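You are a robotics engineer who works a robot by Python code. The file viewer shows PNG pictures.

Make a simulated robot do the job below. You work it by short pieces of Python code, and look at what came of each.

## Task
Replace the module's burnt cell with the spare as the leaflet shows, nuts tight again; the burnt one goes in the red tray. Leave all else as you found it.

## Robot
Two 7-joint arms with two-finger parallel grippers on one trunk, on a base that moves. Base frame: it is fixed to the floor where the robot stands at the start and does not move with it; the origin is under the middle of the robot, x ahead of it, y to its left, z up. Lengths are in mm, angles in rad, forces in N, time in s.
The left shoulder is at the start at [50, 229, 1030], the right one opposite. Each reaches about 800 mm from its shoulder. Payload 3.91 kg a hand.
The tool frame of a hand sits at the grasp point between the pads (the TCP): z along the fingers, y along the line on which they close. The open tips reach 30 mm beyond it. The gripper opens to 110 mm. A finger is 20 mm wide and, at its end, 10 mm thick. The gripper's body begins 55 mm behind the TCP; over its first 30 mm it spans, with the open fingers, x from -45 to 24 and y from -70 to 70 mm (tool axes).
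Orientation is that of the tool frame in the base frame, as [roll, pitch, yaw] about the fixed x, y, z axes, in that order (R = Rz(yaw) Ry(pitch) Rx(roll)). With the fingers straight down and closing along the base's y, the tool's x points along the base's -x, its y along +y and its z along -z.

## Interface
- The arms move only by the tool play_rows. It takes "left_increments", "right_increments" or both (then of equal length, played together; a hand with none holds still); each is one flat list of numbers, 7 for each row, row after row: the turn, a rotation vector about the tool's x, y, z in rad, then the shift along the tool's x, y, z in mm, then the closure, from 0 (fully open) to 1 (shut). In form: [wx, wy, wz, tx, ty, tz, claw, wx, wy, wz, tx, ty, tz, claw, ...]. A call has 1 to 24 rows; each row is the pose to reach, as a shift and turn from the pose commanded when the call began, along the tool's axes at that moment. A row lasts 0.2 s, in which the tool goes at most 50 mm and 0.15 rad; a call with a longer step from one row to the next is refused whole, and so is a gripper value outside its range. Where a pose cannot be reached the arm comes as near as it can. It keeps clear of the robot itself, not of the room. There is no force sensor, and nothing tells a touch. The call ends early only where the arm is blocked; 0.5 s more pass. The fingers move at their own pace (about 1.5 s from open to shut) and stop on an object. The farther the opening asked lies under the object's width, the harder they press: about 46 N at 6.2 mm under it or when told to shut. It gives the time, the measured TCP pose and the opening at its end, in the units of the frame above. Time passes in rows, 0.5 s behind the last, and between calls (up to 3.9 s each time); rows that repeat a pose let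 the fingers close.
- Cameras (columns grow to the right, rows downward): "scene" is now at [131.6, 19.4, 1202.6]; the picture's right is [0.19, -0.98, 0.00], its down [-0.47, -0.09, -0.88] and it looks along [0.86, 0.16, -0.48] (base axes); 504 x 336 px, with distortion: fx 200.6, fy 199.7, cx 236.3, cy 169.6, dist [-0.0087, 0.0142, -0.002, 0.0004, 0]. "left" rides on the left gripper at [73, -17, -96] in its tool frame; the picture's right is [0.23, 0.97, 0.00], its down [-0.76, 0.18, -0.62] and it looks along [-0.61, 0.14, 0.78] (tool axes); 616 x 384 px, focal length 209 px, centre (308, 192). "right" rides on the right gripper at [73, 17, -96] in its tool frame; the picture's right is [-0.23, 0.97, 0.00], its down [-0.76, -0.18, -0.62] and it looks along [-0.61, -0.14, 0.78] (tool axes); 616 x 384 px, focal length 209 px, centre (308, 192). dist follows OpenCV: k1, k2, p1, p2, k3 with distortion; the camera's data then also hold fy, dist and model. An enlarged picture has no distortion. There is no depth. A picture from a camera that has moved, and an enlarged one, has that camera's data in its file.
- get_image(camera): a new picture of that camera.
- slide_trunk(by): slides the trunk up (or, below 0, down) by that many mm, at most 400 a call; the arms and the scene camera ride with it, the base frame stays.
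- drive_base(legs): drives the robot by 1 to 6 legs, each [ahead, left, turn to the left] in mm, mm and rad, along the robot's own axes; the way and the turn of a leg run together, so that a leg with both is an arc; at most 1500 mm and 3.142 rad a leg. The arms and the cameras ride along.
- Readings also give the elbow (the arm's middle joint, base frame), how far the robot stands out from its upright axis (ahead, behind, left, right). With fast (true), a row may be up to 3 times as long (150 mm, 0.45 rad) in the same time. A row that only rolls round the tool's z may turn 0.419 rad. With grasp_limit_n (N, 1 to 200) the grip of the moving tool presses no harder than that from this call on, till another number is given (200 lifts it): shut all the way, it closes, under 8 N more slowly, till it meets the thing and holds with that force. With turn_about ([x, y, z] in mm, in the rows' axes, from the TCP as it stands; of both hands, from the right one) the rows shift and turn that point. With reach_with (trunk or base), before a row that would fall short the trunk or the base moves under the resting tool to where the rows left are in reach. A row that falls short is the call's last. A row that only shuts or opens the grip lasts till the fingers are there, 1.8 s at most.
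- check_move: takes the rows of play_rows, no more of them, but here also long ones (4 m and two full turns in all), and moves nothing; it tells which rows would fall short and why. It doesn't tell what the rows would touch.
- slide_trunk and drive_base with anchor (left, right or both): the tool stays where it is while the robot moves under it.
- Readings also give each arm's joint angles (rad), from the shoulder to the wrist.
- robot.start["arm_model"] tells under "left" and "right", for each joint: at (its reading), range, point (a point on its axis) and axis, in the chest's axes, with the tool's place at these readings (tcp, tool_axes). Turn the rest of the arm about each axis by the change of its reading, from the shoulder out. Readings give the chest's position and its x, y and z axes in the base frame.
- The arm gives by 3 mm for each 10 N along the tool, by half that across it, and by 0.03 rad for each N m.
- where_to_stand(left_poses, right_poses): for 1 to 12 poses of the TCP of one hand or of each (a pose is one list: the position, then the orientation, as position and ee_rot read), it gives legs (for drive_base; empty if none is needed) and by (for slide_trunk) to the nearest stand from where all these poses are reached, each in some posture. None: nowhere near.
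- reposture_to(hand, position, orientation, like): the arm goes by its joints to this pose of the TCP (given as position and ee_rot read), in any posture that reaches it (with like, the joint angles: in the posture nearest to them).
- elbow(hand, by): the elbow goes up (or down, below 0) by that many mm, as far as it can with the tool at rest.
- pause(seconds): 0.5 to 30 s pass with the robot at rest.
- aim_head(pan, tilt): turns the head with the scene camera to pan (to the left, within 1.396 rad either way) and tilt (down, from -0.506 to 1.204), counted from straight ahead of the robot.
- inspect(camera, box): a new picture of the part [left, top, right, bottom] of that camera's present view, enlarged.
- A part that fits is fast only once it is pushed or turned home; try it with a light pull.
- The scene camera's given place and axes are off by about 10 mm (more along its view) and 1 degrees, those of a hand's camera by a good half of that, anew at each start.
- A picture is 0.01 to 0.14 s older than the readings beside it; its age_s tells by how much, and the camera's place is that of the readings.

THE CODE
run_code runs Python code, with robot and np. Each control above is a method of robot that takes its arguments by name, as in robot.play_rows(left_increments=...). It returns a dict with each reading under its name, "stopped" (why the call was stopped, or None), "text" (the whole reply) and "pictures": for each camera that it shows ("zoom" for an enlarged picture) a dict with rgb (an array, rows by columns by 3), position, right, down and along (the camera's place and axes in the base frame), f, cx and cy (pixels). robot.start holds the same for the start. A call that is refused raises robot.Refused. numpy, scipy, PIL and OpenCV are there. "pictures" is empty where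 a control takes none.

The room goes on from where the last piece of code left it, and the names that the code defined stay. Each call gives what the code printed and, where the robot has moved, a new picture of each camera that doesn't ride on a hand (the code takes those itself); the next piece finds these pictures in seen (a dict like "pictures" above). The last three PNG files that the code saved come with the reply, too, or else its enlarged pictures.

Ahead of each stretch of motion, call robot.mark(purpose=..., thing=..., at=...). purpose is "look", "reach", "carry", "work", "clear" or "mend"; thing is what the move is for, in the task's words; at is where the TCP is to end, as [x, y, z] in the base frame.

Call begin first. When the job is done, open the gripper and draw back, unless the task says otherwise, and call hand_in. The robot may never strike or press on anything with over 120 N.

Request:
begin()

```text
The code runs in /workdir/runs/start0.
time_s: 0.0
left_position: [386.7, 154.0, 1139.7]
left_ee_rot: [3.141, 0.001, -3.138]
left_opening: 110.1
left_joint angles: [2.218, 0.604, -1.457, 1.58, -0.986, 2.011, -2.0]
left_elbow: [262.8, 388.2, 1191.7]
right_position: [400.2, -263.2, 1112.9]
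right_ee_rot: [-3.141, 0.0, 3.141]
right_opening: 110.0
right_joint angles: [-0.321, 2.457, 0.7, 1.646, -0.726, 1.66, -2.562]
right_elbow: [140.5, -415.4, 1262.7]
trunk travel left (down, up): [-250.0, 253.0]
robot x, y, heading: [3.2, 1.6, 0.0]
stands out: [446.0, 295.0, 454.0, 490.0]
chest position: [0.4, 0.4, 1030.0]
chest axes: [[1.0, 0.0, 0.0], [0.0, 1.0, 0.0], [0.0, 0.0, 1.0]]
head pan, tilt: [0.188, 0.503]
at 0 s; pictures: scene
```

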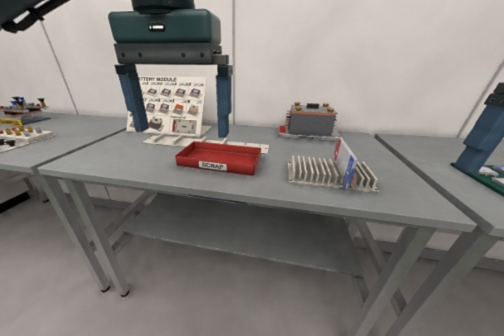

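```python
print(robot.start.keys())
print(robot.start['text'])
print(robot.start['arm_model'])
from PIL import Image
def save(p,name,scale=1):
    im=Image.fromarray(p['rgb'])
    if scale!=1: im=im.resize((int(im.width*scale),int(im.height*scale)),Image.LANCZOS)
    im.save(name)
r=robot.inspect(camera='scene',box=[120,65,220,145]); print(r['text']); save(r['pictures']['zoom'],'a.png')
print({k:v for k,v in r['pictures']['zoom'].items() if k!='rgb'}, r['pictures']['zoom']['rgb'].shape)
r=robot.inspect(camera='scene',box=[265,85,355,145]); save(r['pictures']['zoom'],'b.png')
r=robot.inspect(camera='scene',box=[275,125,395,205]); save(r['pictures']['zoom'],'c.png')
```

```text
dict_keys(['stopped', 'text', 'time_s', 'left_position', 'left_ee_rot', 'left_opening', 'left_joint angles', 'left_elbow', 'right_position', 'right_ee_rot', 'right_opening', 'right_joint angles', 'right_elbow', 'trunk travel left (down, up)', 'robot x, y, heading', 'stands out', 'chest position', 'chest axes', 'head pan, tilt', 'pictures', 'arm_model'])
time_s: 0.0
left_position: [386.7, 154.0, 1139.7]
left_ee_rot: [3.141, 0.001, -3.138]
left_opening: 110.1
left_joint angles: [2.218, 0.604, -1.457, 1.58, -0.986, 2.011, -2.0]
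left_elbow: [262.8, 388.2, 1191.7]
right_position: [400.2, -263.2, 1112.9]
right_ee_rot: [-3.141, 0.0, 3.141]
right_opening: 110.0
right_joint angles: [-0.321, 2.457, 0.7, 1.646, -0.726, 1.66, -2.562]
right_elbow: [140.5, -415.4, 1262.7]
trunk travel left (down, up): [-250.0, 253.0]
robot x, y, heading: [3.2, 1.6, 0.0]
stands out: [446.0, 295.0, 454.0, 490.0]
chest position: [0.4, 0.4, 1030.0]
chest axes: [[1.0, 0.0, 0.0], [0.0, 1.0, 0.0], [0.0, 0.0, 1.0]]
head pan, tilt: [0.188, 0.503]
{'left': {'at': [2.21831, 0.60458, -1.4577, 1.57987, -0.98611, 2.00992, -1.99945], 'range': [[-1.15192, 2.96706], [-0.40143, 2.56563], [-2.56563, 2.56563], [0.03491, 2.51327], [-2.86234, 2.86234], [-2.00713, 2.00713], [-3.00197, 3.00197]], 'point': [[50.0, 164.6, 0.0], [50.0, 229.0, 0.0], [111.0, 281.9, 46.2], [261.1, 388.9, 162.5], [310.4, 321.1, 213.4], [387.2, 153.3, 300.3], [387.3, 153.3, 245.3]], 'axis': [[0.0, -1.0, 0.0], [-0.6032, 0.0, 0.7976], [-0.6562, -0.5685, -0.4962], [0.6505, -0.0928, -0.7538], [-0.3765, 0.8226, -0.4261], [0.9091, 0.4166, 0.001], [-0.0013, 0.0005, 1.0]], 'slides': [False, False, False, False, False, False, False], 'tcp': [387.5, 153.2, 110.3], 'tool_axes': [[-1.0, -0.001, -0.0013], [-0.001, 1.0, -0.0005], [0.0013, -0.0005, -1.0]]}, 'right': {'at': [-0.32114, 2.45795, 0.70023, 1.64637, -0.72641, 1.65963, -2.56145], 'range': [[-1.15192, 2.96706], [-0.40143, 2.56563], [-2.56563, 2.56563], [0.03491, 2.51327], [-2.86234, 2.86234], [-2.00713, 2.00713], [-3.00197, 3.00197]], 'point': [[50.0, -164.6, 0.0], [50.0, -229.0, 0.0], [72.8, -287.7, 68.4], [142.9, -414.8, 230.9], [229.1, -374.3, 254.4], [399.0, -262.9, 272.5], [399.0, -262.9, 217.5]], 'axis': [[0.0, -1.0, 0.0], [-0.9489, 0.0, 0.3156], [0.2447, -0.6317, 0.7356], [-0.459, 0.5928, 0.6617], [0.8331, 0.5459, 0.0889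], [-0.548, 0.8364, 0.0003], [0.0, 0.0003, -1.0]], 'slides': [False, False, False, False, False, False, False], 'tcp': [399.0, -262.8, 82.5], 'tool_axes': [[-1.0, 0.0001, 0.0], [0.0001, 1.0, 0.0003], [0.0, 0.0003, -1.0]]}}
4.13 times; it has an f, cx and cy of its own
{'position': array([ 131.6,   19.4, 1202.6]), 'right': array([ 0.1871, -0.9823,  0.    ]), 'down': array([-0.4731, -0.0901, -0.8764]), 'along': array([ 0.8609,  0.164 , -0.4816]), 'f': 828.7, 'cx': 526.1, 'cy': 433.3, 'age_s': 0.024} (332, 504, 3)
at 0 s; pictures: a.png, b.png, c.png
```

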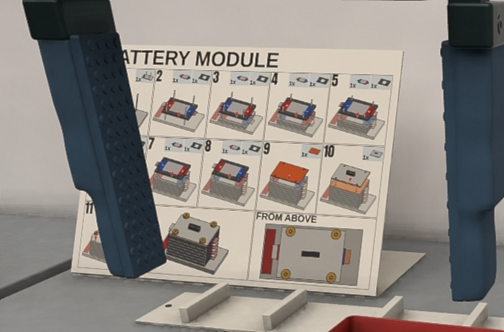

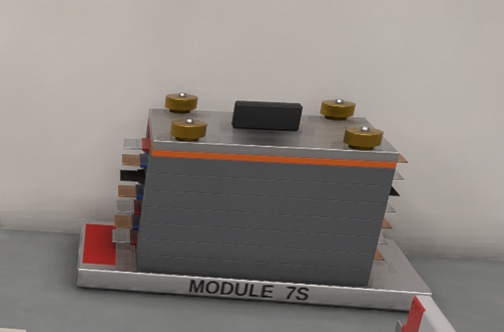

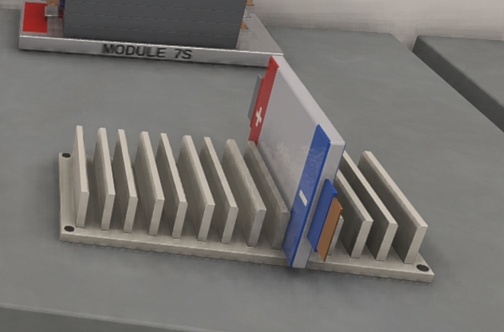

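```python
rl=robot.get_image(camera='left'); save(rl['pictures']['left'],'a.png',2)
rr=robot.get_image(camera='right'); save(rr['pictures']['right'],'b.png',2)
for p in (rl['pictures']['left'],rr['pictures']['right']): print({k:v for k,v in p.items() if k!='rgb'})
r=robot.get_image(camera='scene'); save(r['pictures']['scene'],'c.png',3)
print({k:v for k,v in r['pictures']['scene'].items() if k!='rgb'})
```

```text
{'position': array([ 315.8,  135.7, 1236.2]), 'right': array([-0.2289,  0.9734, -0.0013]), 'down': array([0.7596, 0.1795, 0.6251]), 'along': array([ 0.6088,  0.1421, -0.7805]), 'f': 208.9, 'cx': 308.0, 'cy': 192.0, 'age_s': 0.033}
{'position': array([ 325.9, -245.9, 1208.7]), 'right': array([2.282e-01, 9.736e-01, 8.000e-04]), 'down': array([ 0.7606, -0.1789,  0.624 ]), 'along': array([ 0.6078, -0.1418, -0.7814]), 'f': 208.9, 'cx': 308.0, 'cy': 192.0, 'age_s': 0.043}
{'position': array([ 131.6,   19.4, 1202.6]), 'right': array([ 0.1871, -0.9823,  0.    ]), 'down': array([-0.4731, -0.0901, -0.8764]), 'along': array([ 0.8609,  0.164 , -0.4816]), 'f': 200.6, 'cx': 236.3, 'cy': 169.6, 'fy': 199.7, 'dist': array([-0.0087,  0.0142, -0.002 ,  0.0004,  0.    ]), 'model': 'radial', 'age_s': 0.024}
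at 0 s; pictures: a.png, b.png, c.png
```

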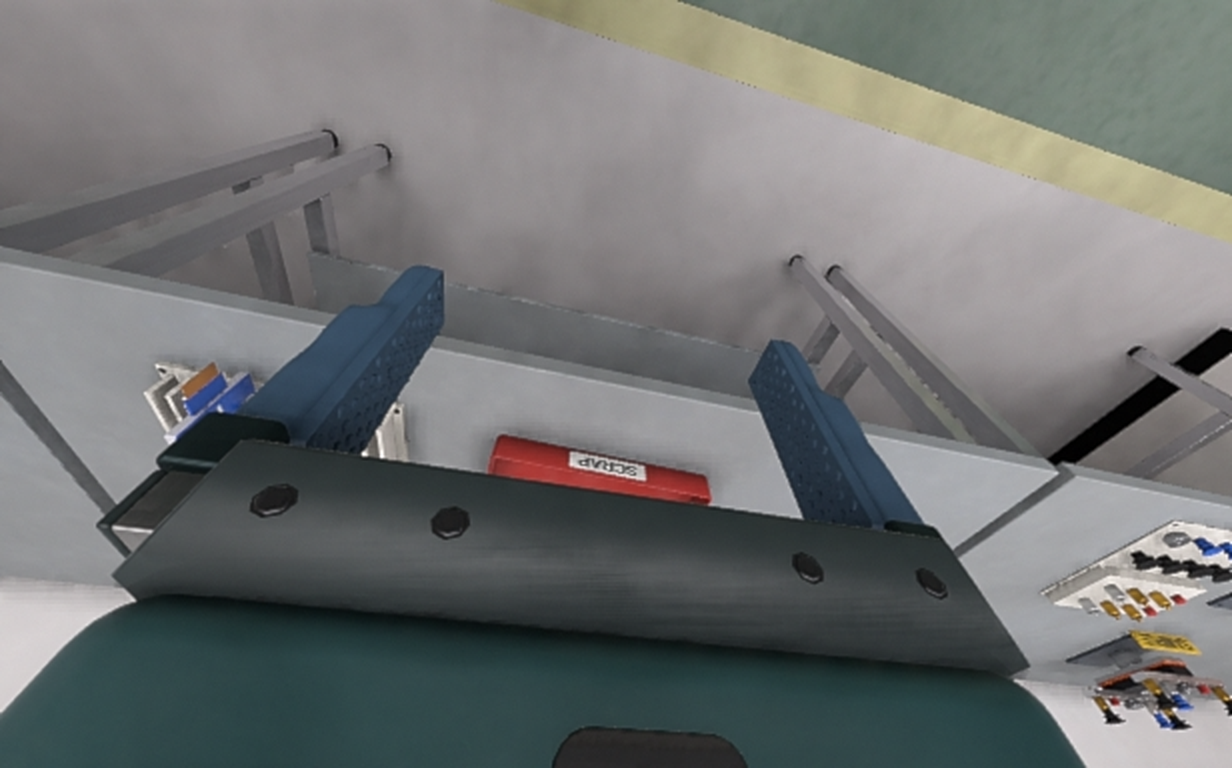

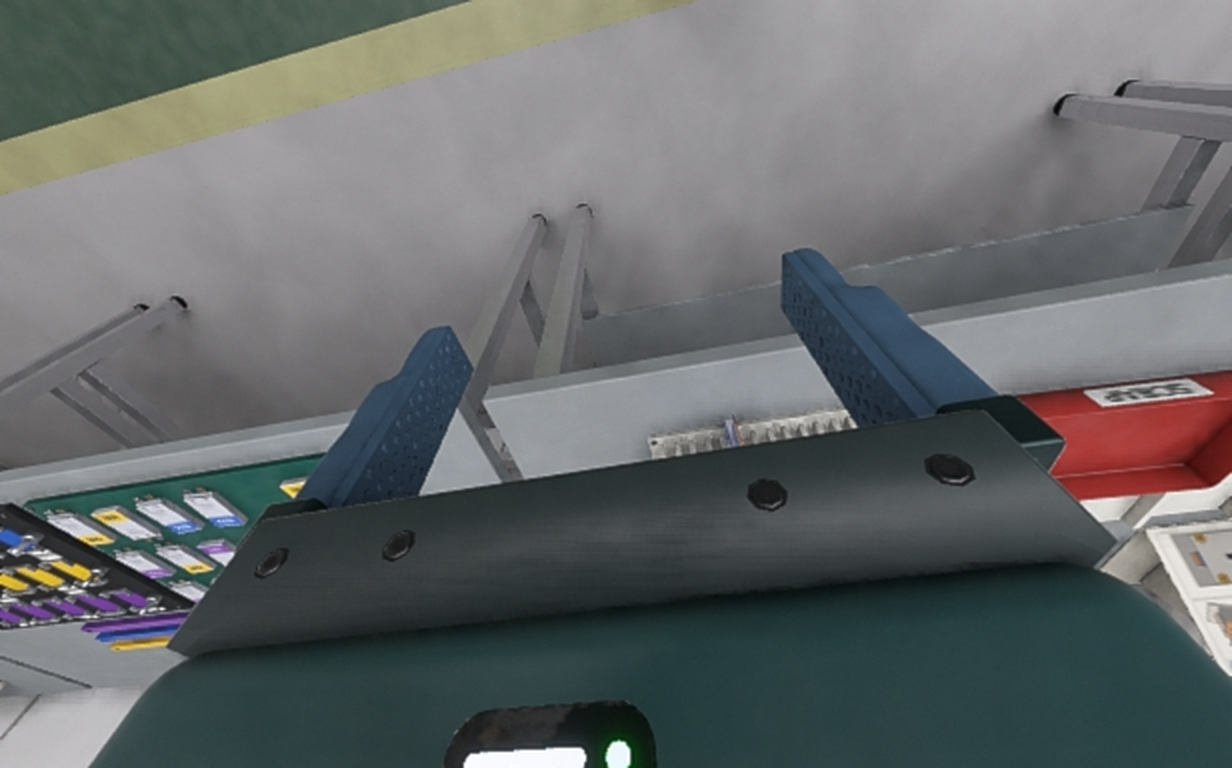

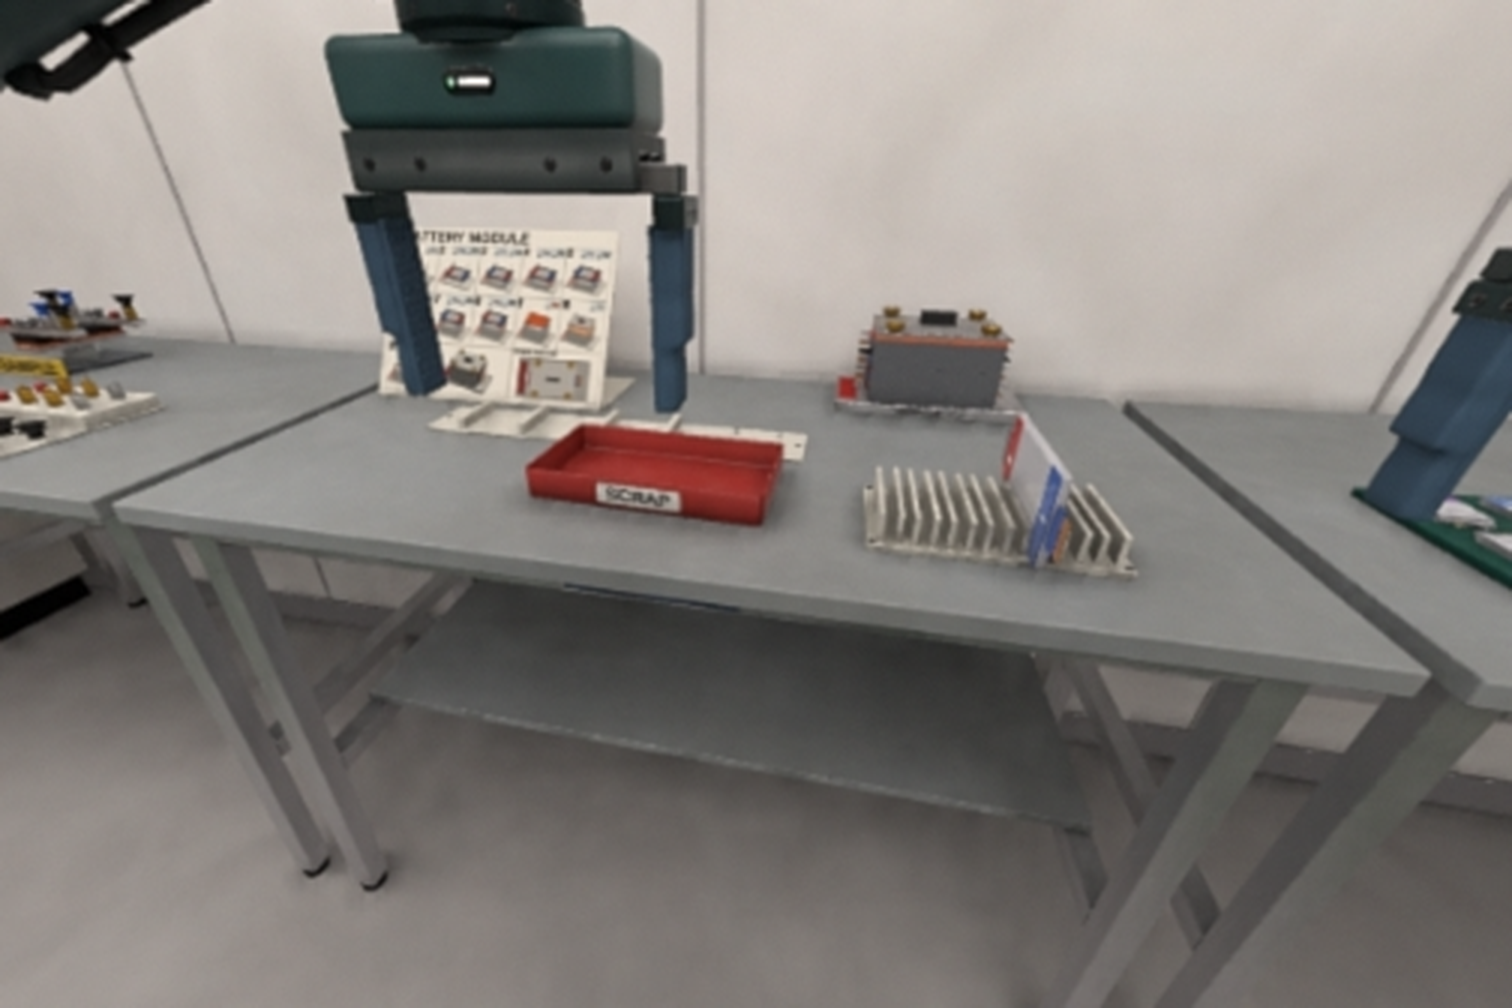

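```python
def zoom(cam,box,name,scale=2):
    r=robot.inspect(camera=cam,box=box); p=r['pictures']['zoom']; save(p,name,scale); return p
p=zoom('scene',[135,72,212,112],'a.png',3); print(p['rgb'].shape,p['f'])
p=zoom('scene',[125,100,205,140],'b.png',3)
p=zoom('scene',[135,125,275,180],'c.png',3)
```

```text
(332, 504, 3) 1310.6
at 0 s; pictures: a.png, b.png, c.png
```

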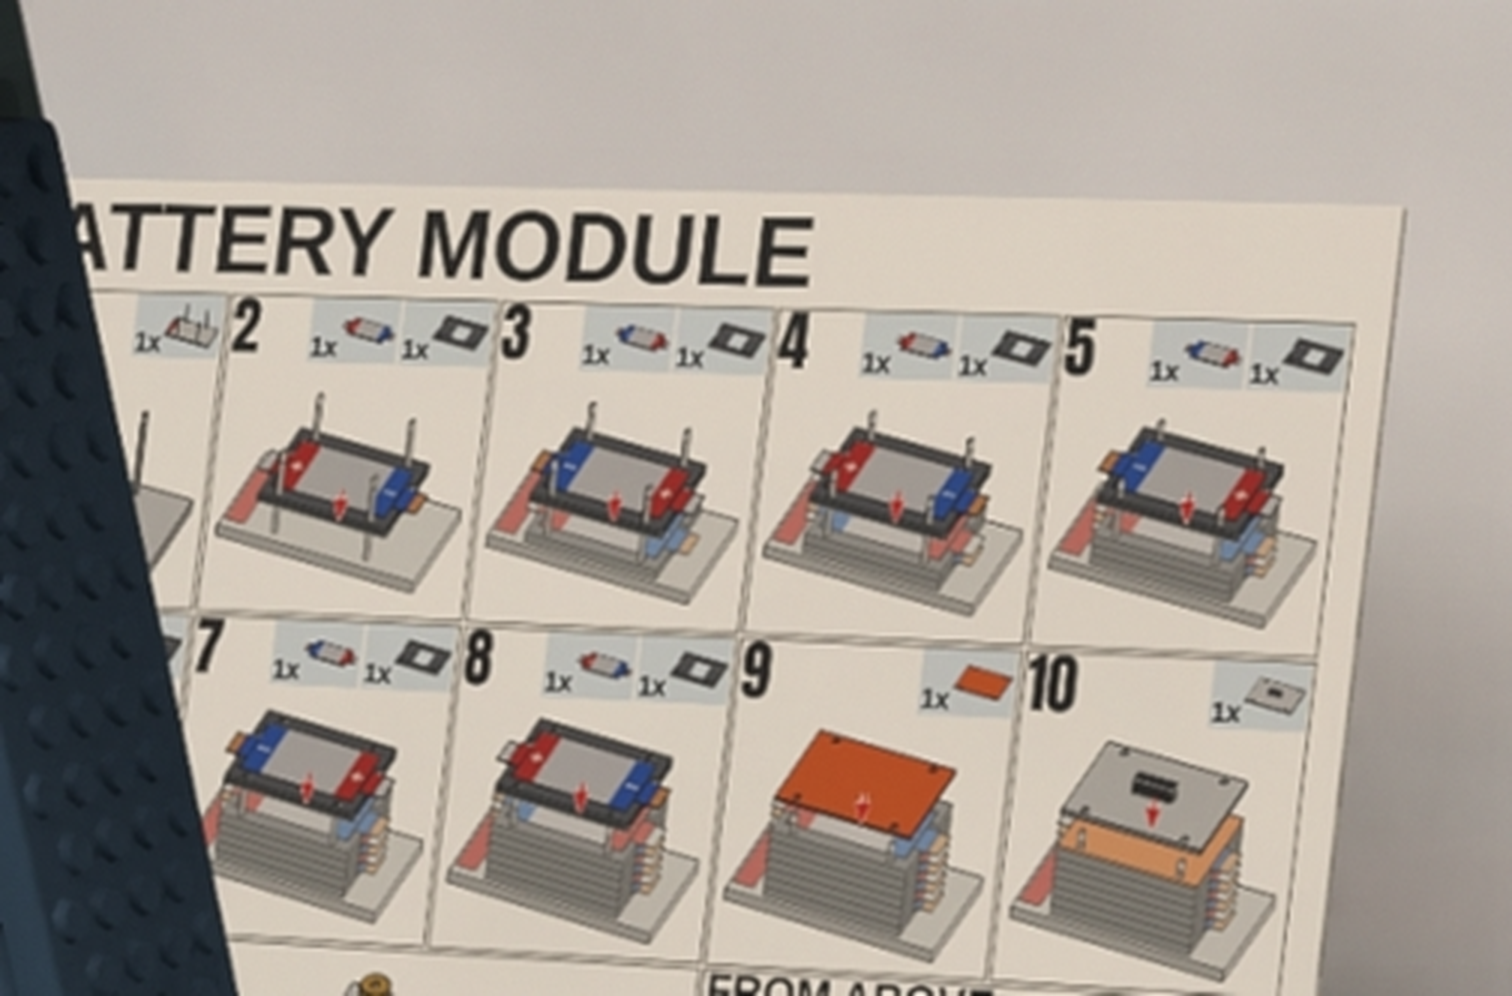

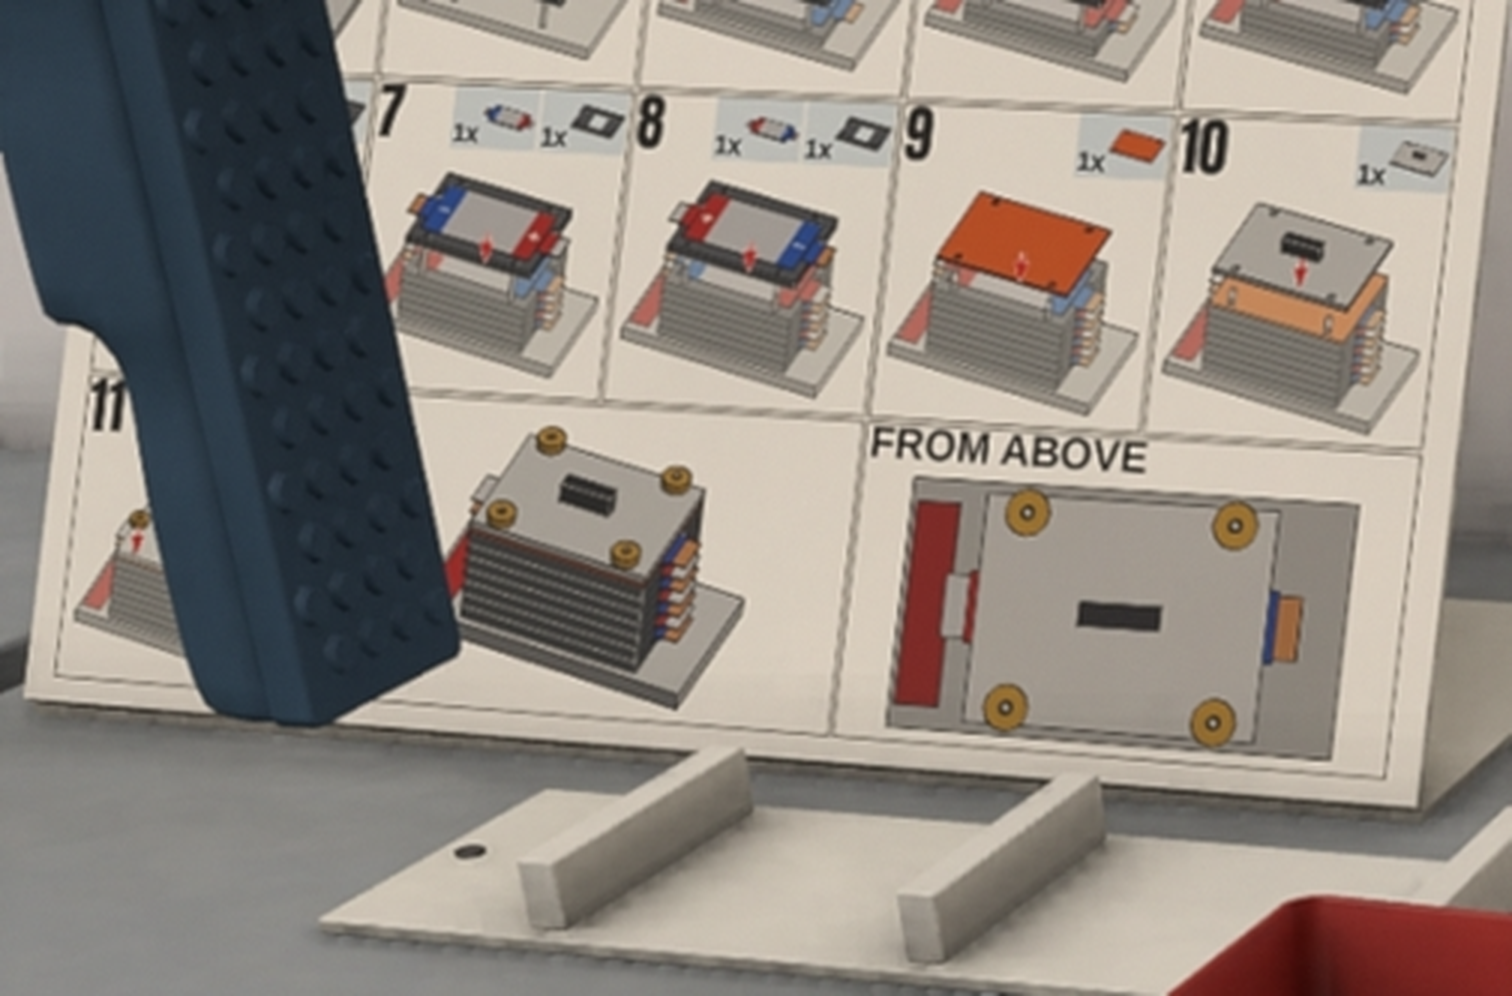

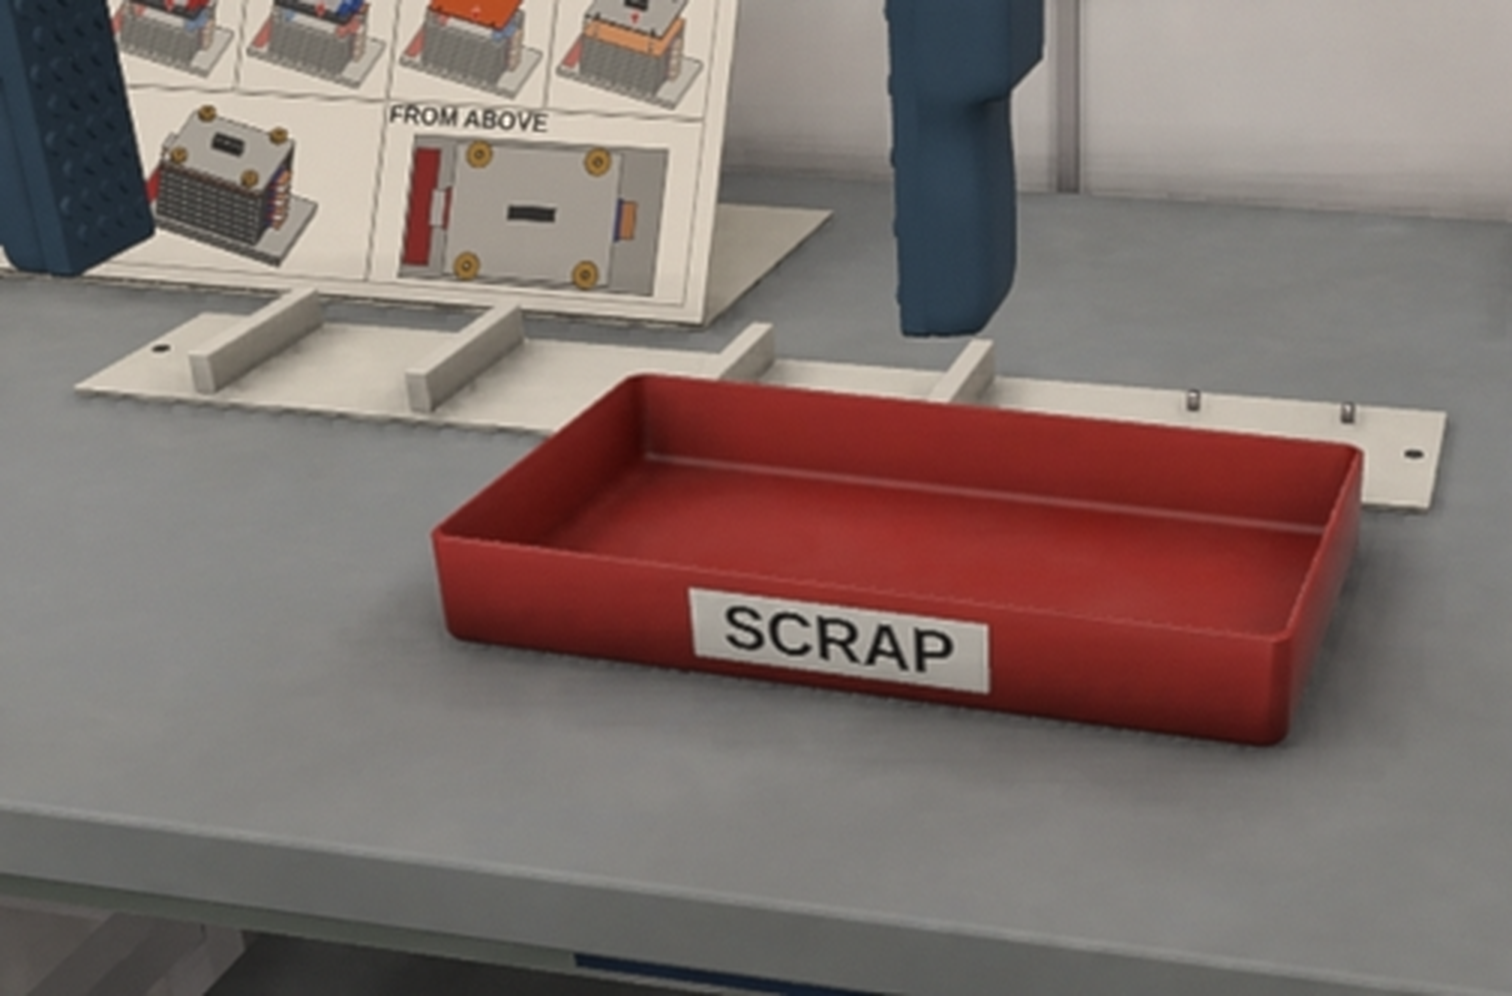

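```python
p=zoom('scene',[272,94,348,144],'a.png',3)
p=zoom('scene',[318,132,394,198],'b.png',3)
p=zoom('scene',[272,100,302,140],'c.png',3)
```

```text
at 0 s; pictures: a.png, b.png, c.png
```

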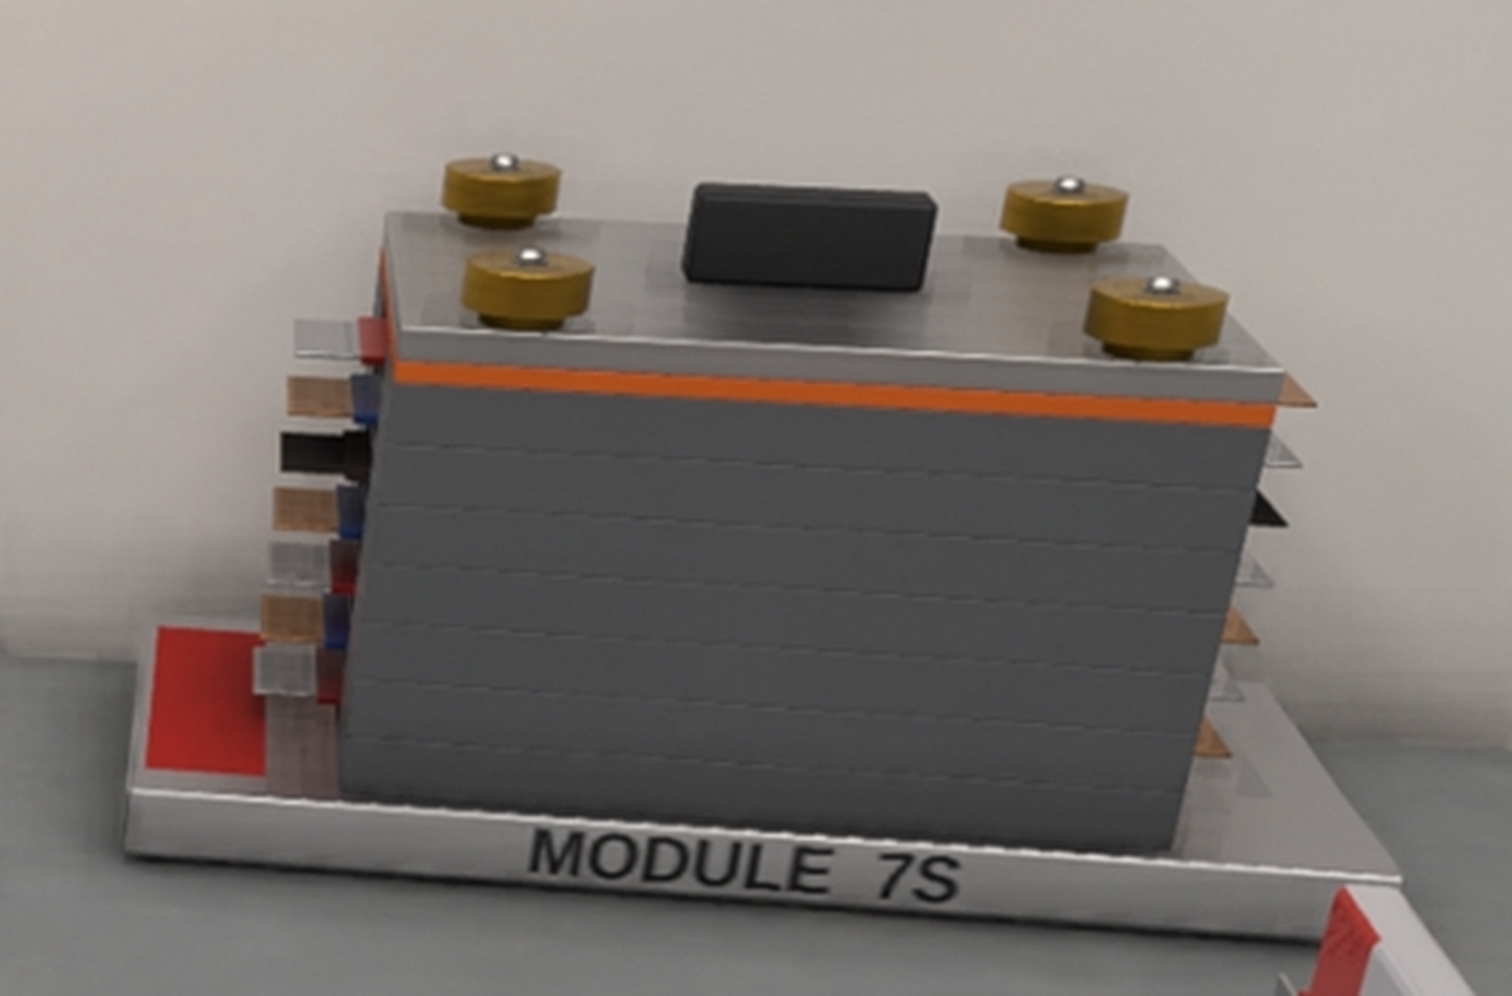

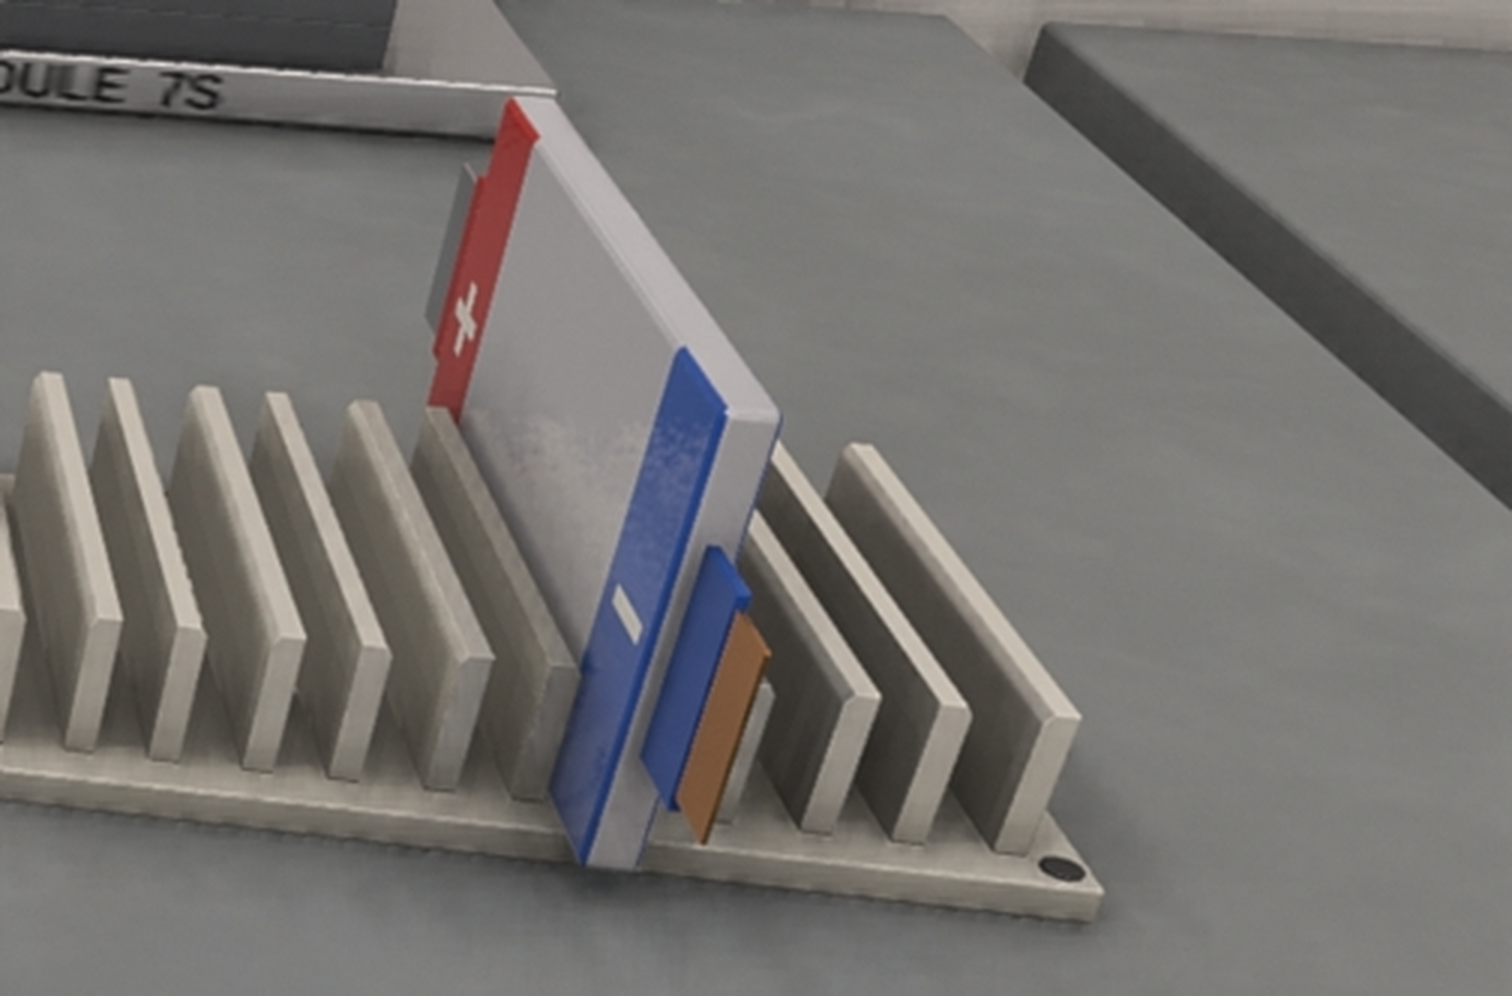

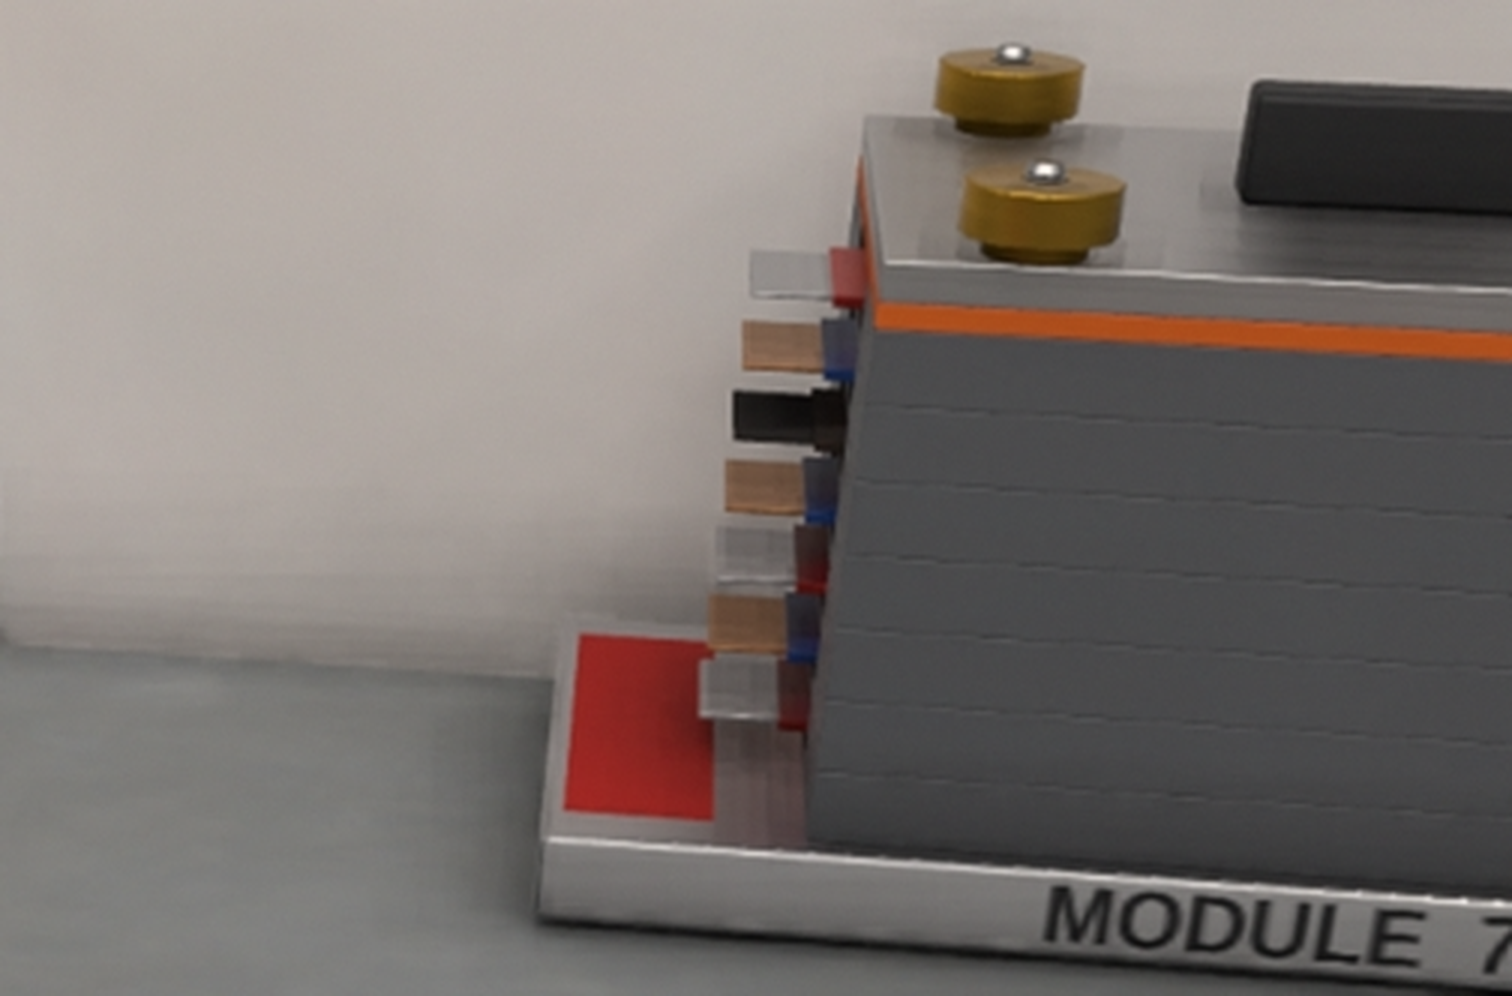

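```python
import cv2
from scipy.spatial.transform import Rotation as Rot
np.set_printoptions(precision=1,suppress=True,linewidth=150)
def ray(p,u,v):
    if 'dist' in p:
        K=np.array([[p['f'],0,p['cx']],[0,p['fy'],p['cy']],[0,0,1.]])
        x,y=cv2.undistortPoints(np.array([[[u,v]]],float),K,np.array(p['dist']))[0,0]
    else:
        x=(u-p['cx'])/p['f']; y=(v-p['cy'])/p['f']
    d=x*np.array(p['right'])+y*np.array(p['down'])+np.array(p['along'])
    return np.array(p['position'],float),d/np.linalg.norm(d)
def onz(p,u,v,z):
    o,d=ray(p,u,v); return o+d*(z-o[2])/d[2]
def tri(*obs):
    A=np.zeros((3,3));b=np.zeros(3);rs=[]
    for p,u,v in obs:
        o,d=ray(p,u,v);M=np.eye(3)-np.outer(d,d);A+=M;b+=M@o;rs.append((o,M))
    X=np.linalg.solve(A,b)
    return X,[round(float(np.linalg.norm(M@(X-o))),1) for o,M in rs]
def proj(p,X):
    X=np.atleast_2d(X)-p['position']
    x=X@p['right'];y=X@p['down'];z=X@p['along']
    x=x/z;y=y/z
    if 'dist' in p:
        k1,k2,p1,p2,k3=p['dist'];r2=x*x+y*y;s=1+k1*r2+k2*r2*r2
        x,y=x*s+2*p1*x*y+p2*(r2+2*x*x),y*s+p1*(r2+2*y*y)+2*p2*x*y
    return np.c_[p['f']*x+p['cx'],p.get('fy',p['f'])*y+p['cy']]
S0=r['pictures']['scene'];L0=rl['pictures']['left'];R0=rr['pictures']['right']
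# table front-left top corner, front-right top corner
print(tri((S0,117/3,503/3),(L0,1057/2,468/2)))
print(tri((S0,1428/3,677/3),(R0,487/2,402/2)))
print(tri((S0,528/3,465/3),(L0,710/2,503/2)))
print(tri((S0,1135/3,570/3),(L0,156/2,365/2),(R0,648/2,436/2)))
```

```text
(array([602.1, 798.8, 874.8]), [0.5, 0.5])
(array([ 581.5, -454.1,  863.1]), [5.5, 5.5])
(array([765.8, 373.6, 886.4]), [1.7, 1.7])
(array([ 684.3, -291.8,  867.2]), [5.0, 7.1, 6.6])
at 0 s; pictures: none, as the robot has not moved
```

```python
for n,(u,v,z) in dict(modFL=(835,410,865),modFR=(1020,420,865),trayFL=(530,497,865),trayFR=(763,525,865),rackFL=(866,547,865),rackFR=(1136,575,865),boardFL=(430,428,865),boardFR=(803,460,865),boardBR=(807,433,865),leafL=(380,395,865),leafR=(602,409,865),backR=(1113,401,865),frontL=(117,503,865),frontR=(1428,677,865)).items():
    print(n,onz(S0,u/3,v/3,z))
```

```text
modFL [1110.7   -7.5  865. ]
modFR [1116.6 -297.5  865. ]
trayFL [723.6 352.3 865. ]
trayFR [709.4  68.3 865. ]
rackFL [683.9 -42.3 865. ]
rackFR [ 679.8 -297.2  865. ]
boardFL [909.3 606.  865. ]
boardFR [895.7  34.  865. ]
boardBR [997.6  33.4 865. ]
leafL [1039.   788.2  865. ]
leafR [1043.1  374.9  865. ]
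backR [1244.9 -478.5  865. ]
frontL [615.9 821.  865. ]
frontR [ 572.7 -452.3  865. ]
at 0 s; pictures: none, as the robot has not moved
```

```python
print(tri((S0,1090/3,828/3),(L0,310/2,254/2),(R0,583/2,317/2)))
print(tri((S0,372/3,695/3),(R0,1195/2,205/2)))
print(tri((L0,388/2,155/2),(R0,583/2,208/2)))
print(tri((S0,375/3,885/3),(L0,795/2,260/2),(R0,1062/2,104/2)))
for pos in ([1170,-150,1000],[1100,-150,1000],[1050,-150,1000]):
    r_=robot.where_to_stand(right_poses=[pos+[3.1416,0,3.1416]]); print(r_['text'])
```

```text
(array([ 796.1, -436.7,  341.5]), [6.3, 13.9, 9.3])
(array([801.7, 776.8, 372.4]), [1.8, 1.8])
(array([ 660.8, -415.9,  -34.5]), [13.8, 13.8])
(array([678.7, 793.7, -19.5]), [4.9, 7.6, 3.7])
legs: [[375.0, -75.0, 0.0], [0.0, 0.0, 1.047]]
by: 100.0
legs: [[375.0, -75.0, 0.0], [0.0, 0.0, 1.047]]
by: 100.0
legs: [[375.0, 0.0, 0.0], [0.0, 0.0, 1.047]]
by: 0.0
at 0 s; pictures: scene
```

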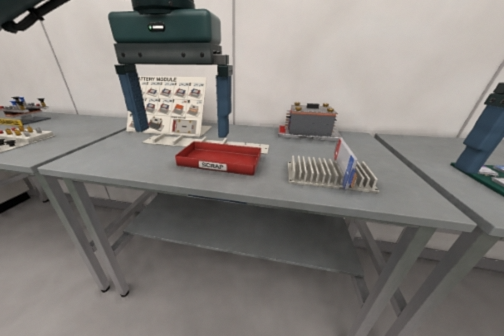

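```python
Z0={}
for n,b in dict(mod=[272,94,348,144],rack=[280,130,390,202],board=[135,125,275,180],cell=[318,132,394,198]).items():
    Z0[n]=robot.inspect(camera='scene',box=b)['pictures']['zoom']
robot.mark(purpose='look',thing='module',at=[400,-263,1313])
r=robot.slide_trunk(by=200); print(r['text'])
S1=robot.get_image(camera='scene')['pictures']['scene']; save(S1,'a.png',3)
print({k:v for k,v in S1.items() if k!='rgb'})
```

```text
time_s: 3.0
left_position: [387.8, 153.1, 1338.1]
left_ee_rot: [3.141, 0.001, -3.138]
left_opening: 110.1
left_joint angles: [2.22, 0.606, -1.461, 1.581, -0.984, 2.007, -2.0]
left_elbow: [261.6, 388.4, 1392.2]
right_position: [399.0, -262.7, 1312.2]
right_ee_rot: [-3.141, 0.0, 3.141]
right_opening: 110.0
right_joint angles: [-0.319, 2.459, 0.698, 1.646, -0.724, 1.658, -2.562]
right_elbow: [144.9, -416.6, 1460.7]
trunk travel left (down, up): [-450.0, 53.0]
robot x, y, heading: [3.2, 1.6, 0.0]
stands out: [446.0, 295.0, 454.0, 489.0]
chest position: [0.3, -0.4, 1230.0]
chest axes: [[1.0, 0.0, -0.0001], [0.0, 1.0, 0.0], [0.0001, 0.0, 1.0]]
head pan, tilt: [0.188, 0.503]
{'position': array([ 131.7,   19.5, 1402. ]), 'right': array([ 0.2, -1. ,  0. ]), 'down': array([-0.5, -0.1, -0.9]), 'along': array([ 0.9,  0.2, -0.5]), 'f': 200.6, 'cx': 236.3, 'cy': 169.6, 'fy': 199.7, 'dist': array([-0.,  0., -0.,  0.,  0.]), 'model': 'radial', 'age_s': 0.045}
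at 3 s; pictures: scene, a.png
```

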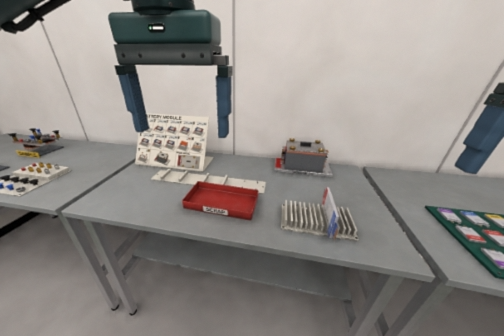

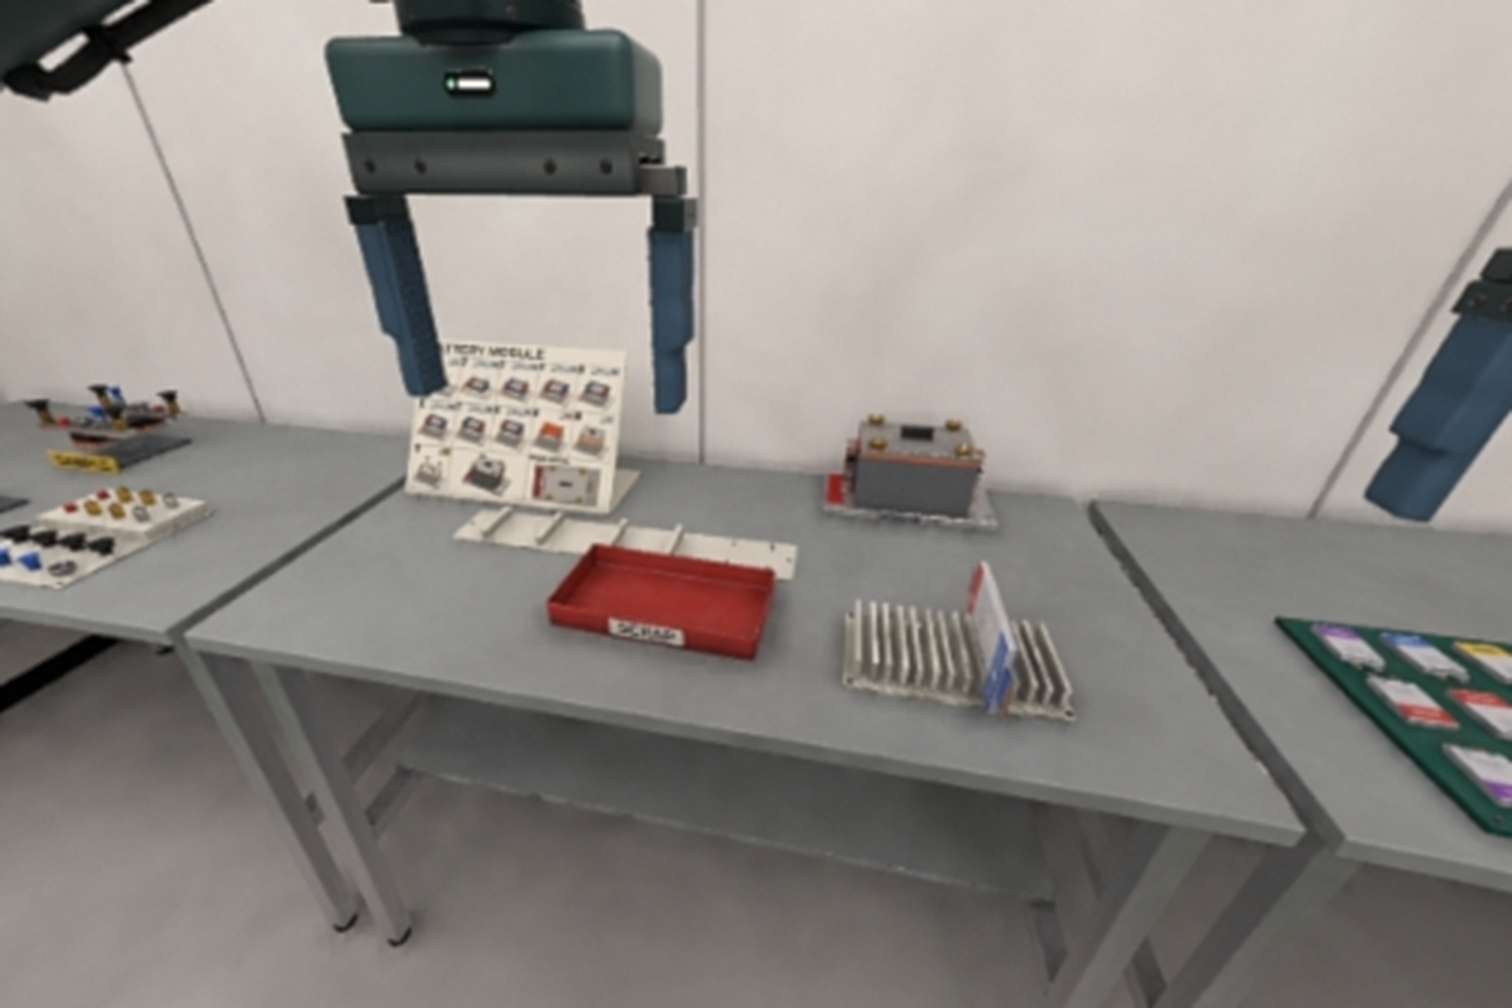

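```python
Z1={}
Z1['mod']=zoom('scene',[266,130,342,180],'a.png',3)
Z1['leaf']=zoom('scene',[132,114,212,172],'b.png',3)
Z1['board']=zoom('scene',[146,158,272,225],'c.png',3)
```

```text
at 3 s; pictures: a.png, b.png, c.png
```

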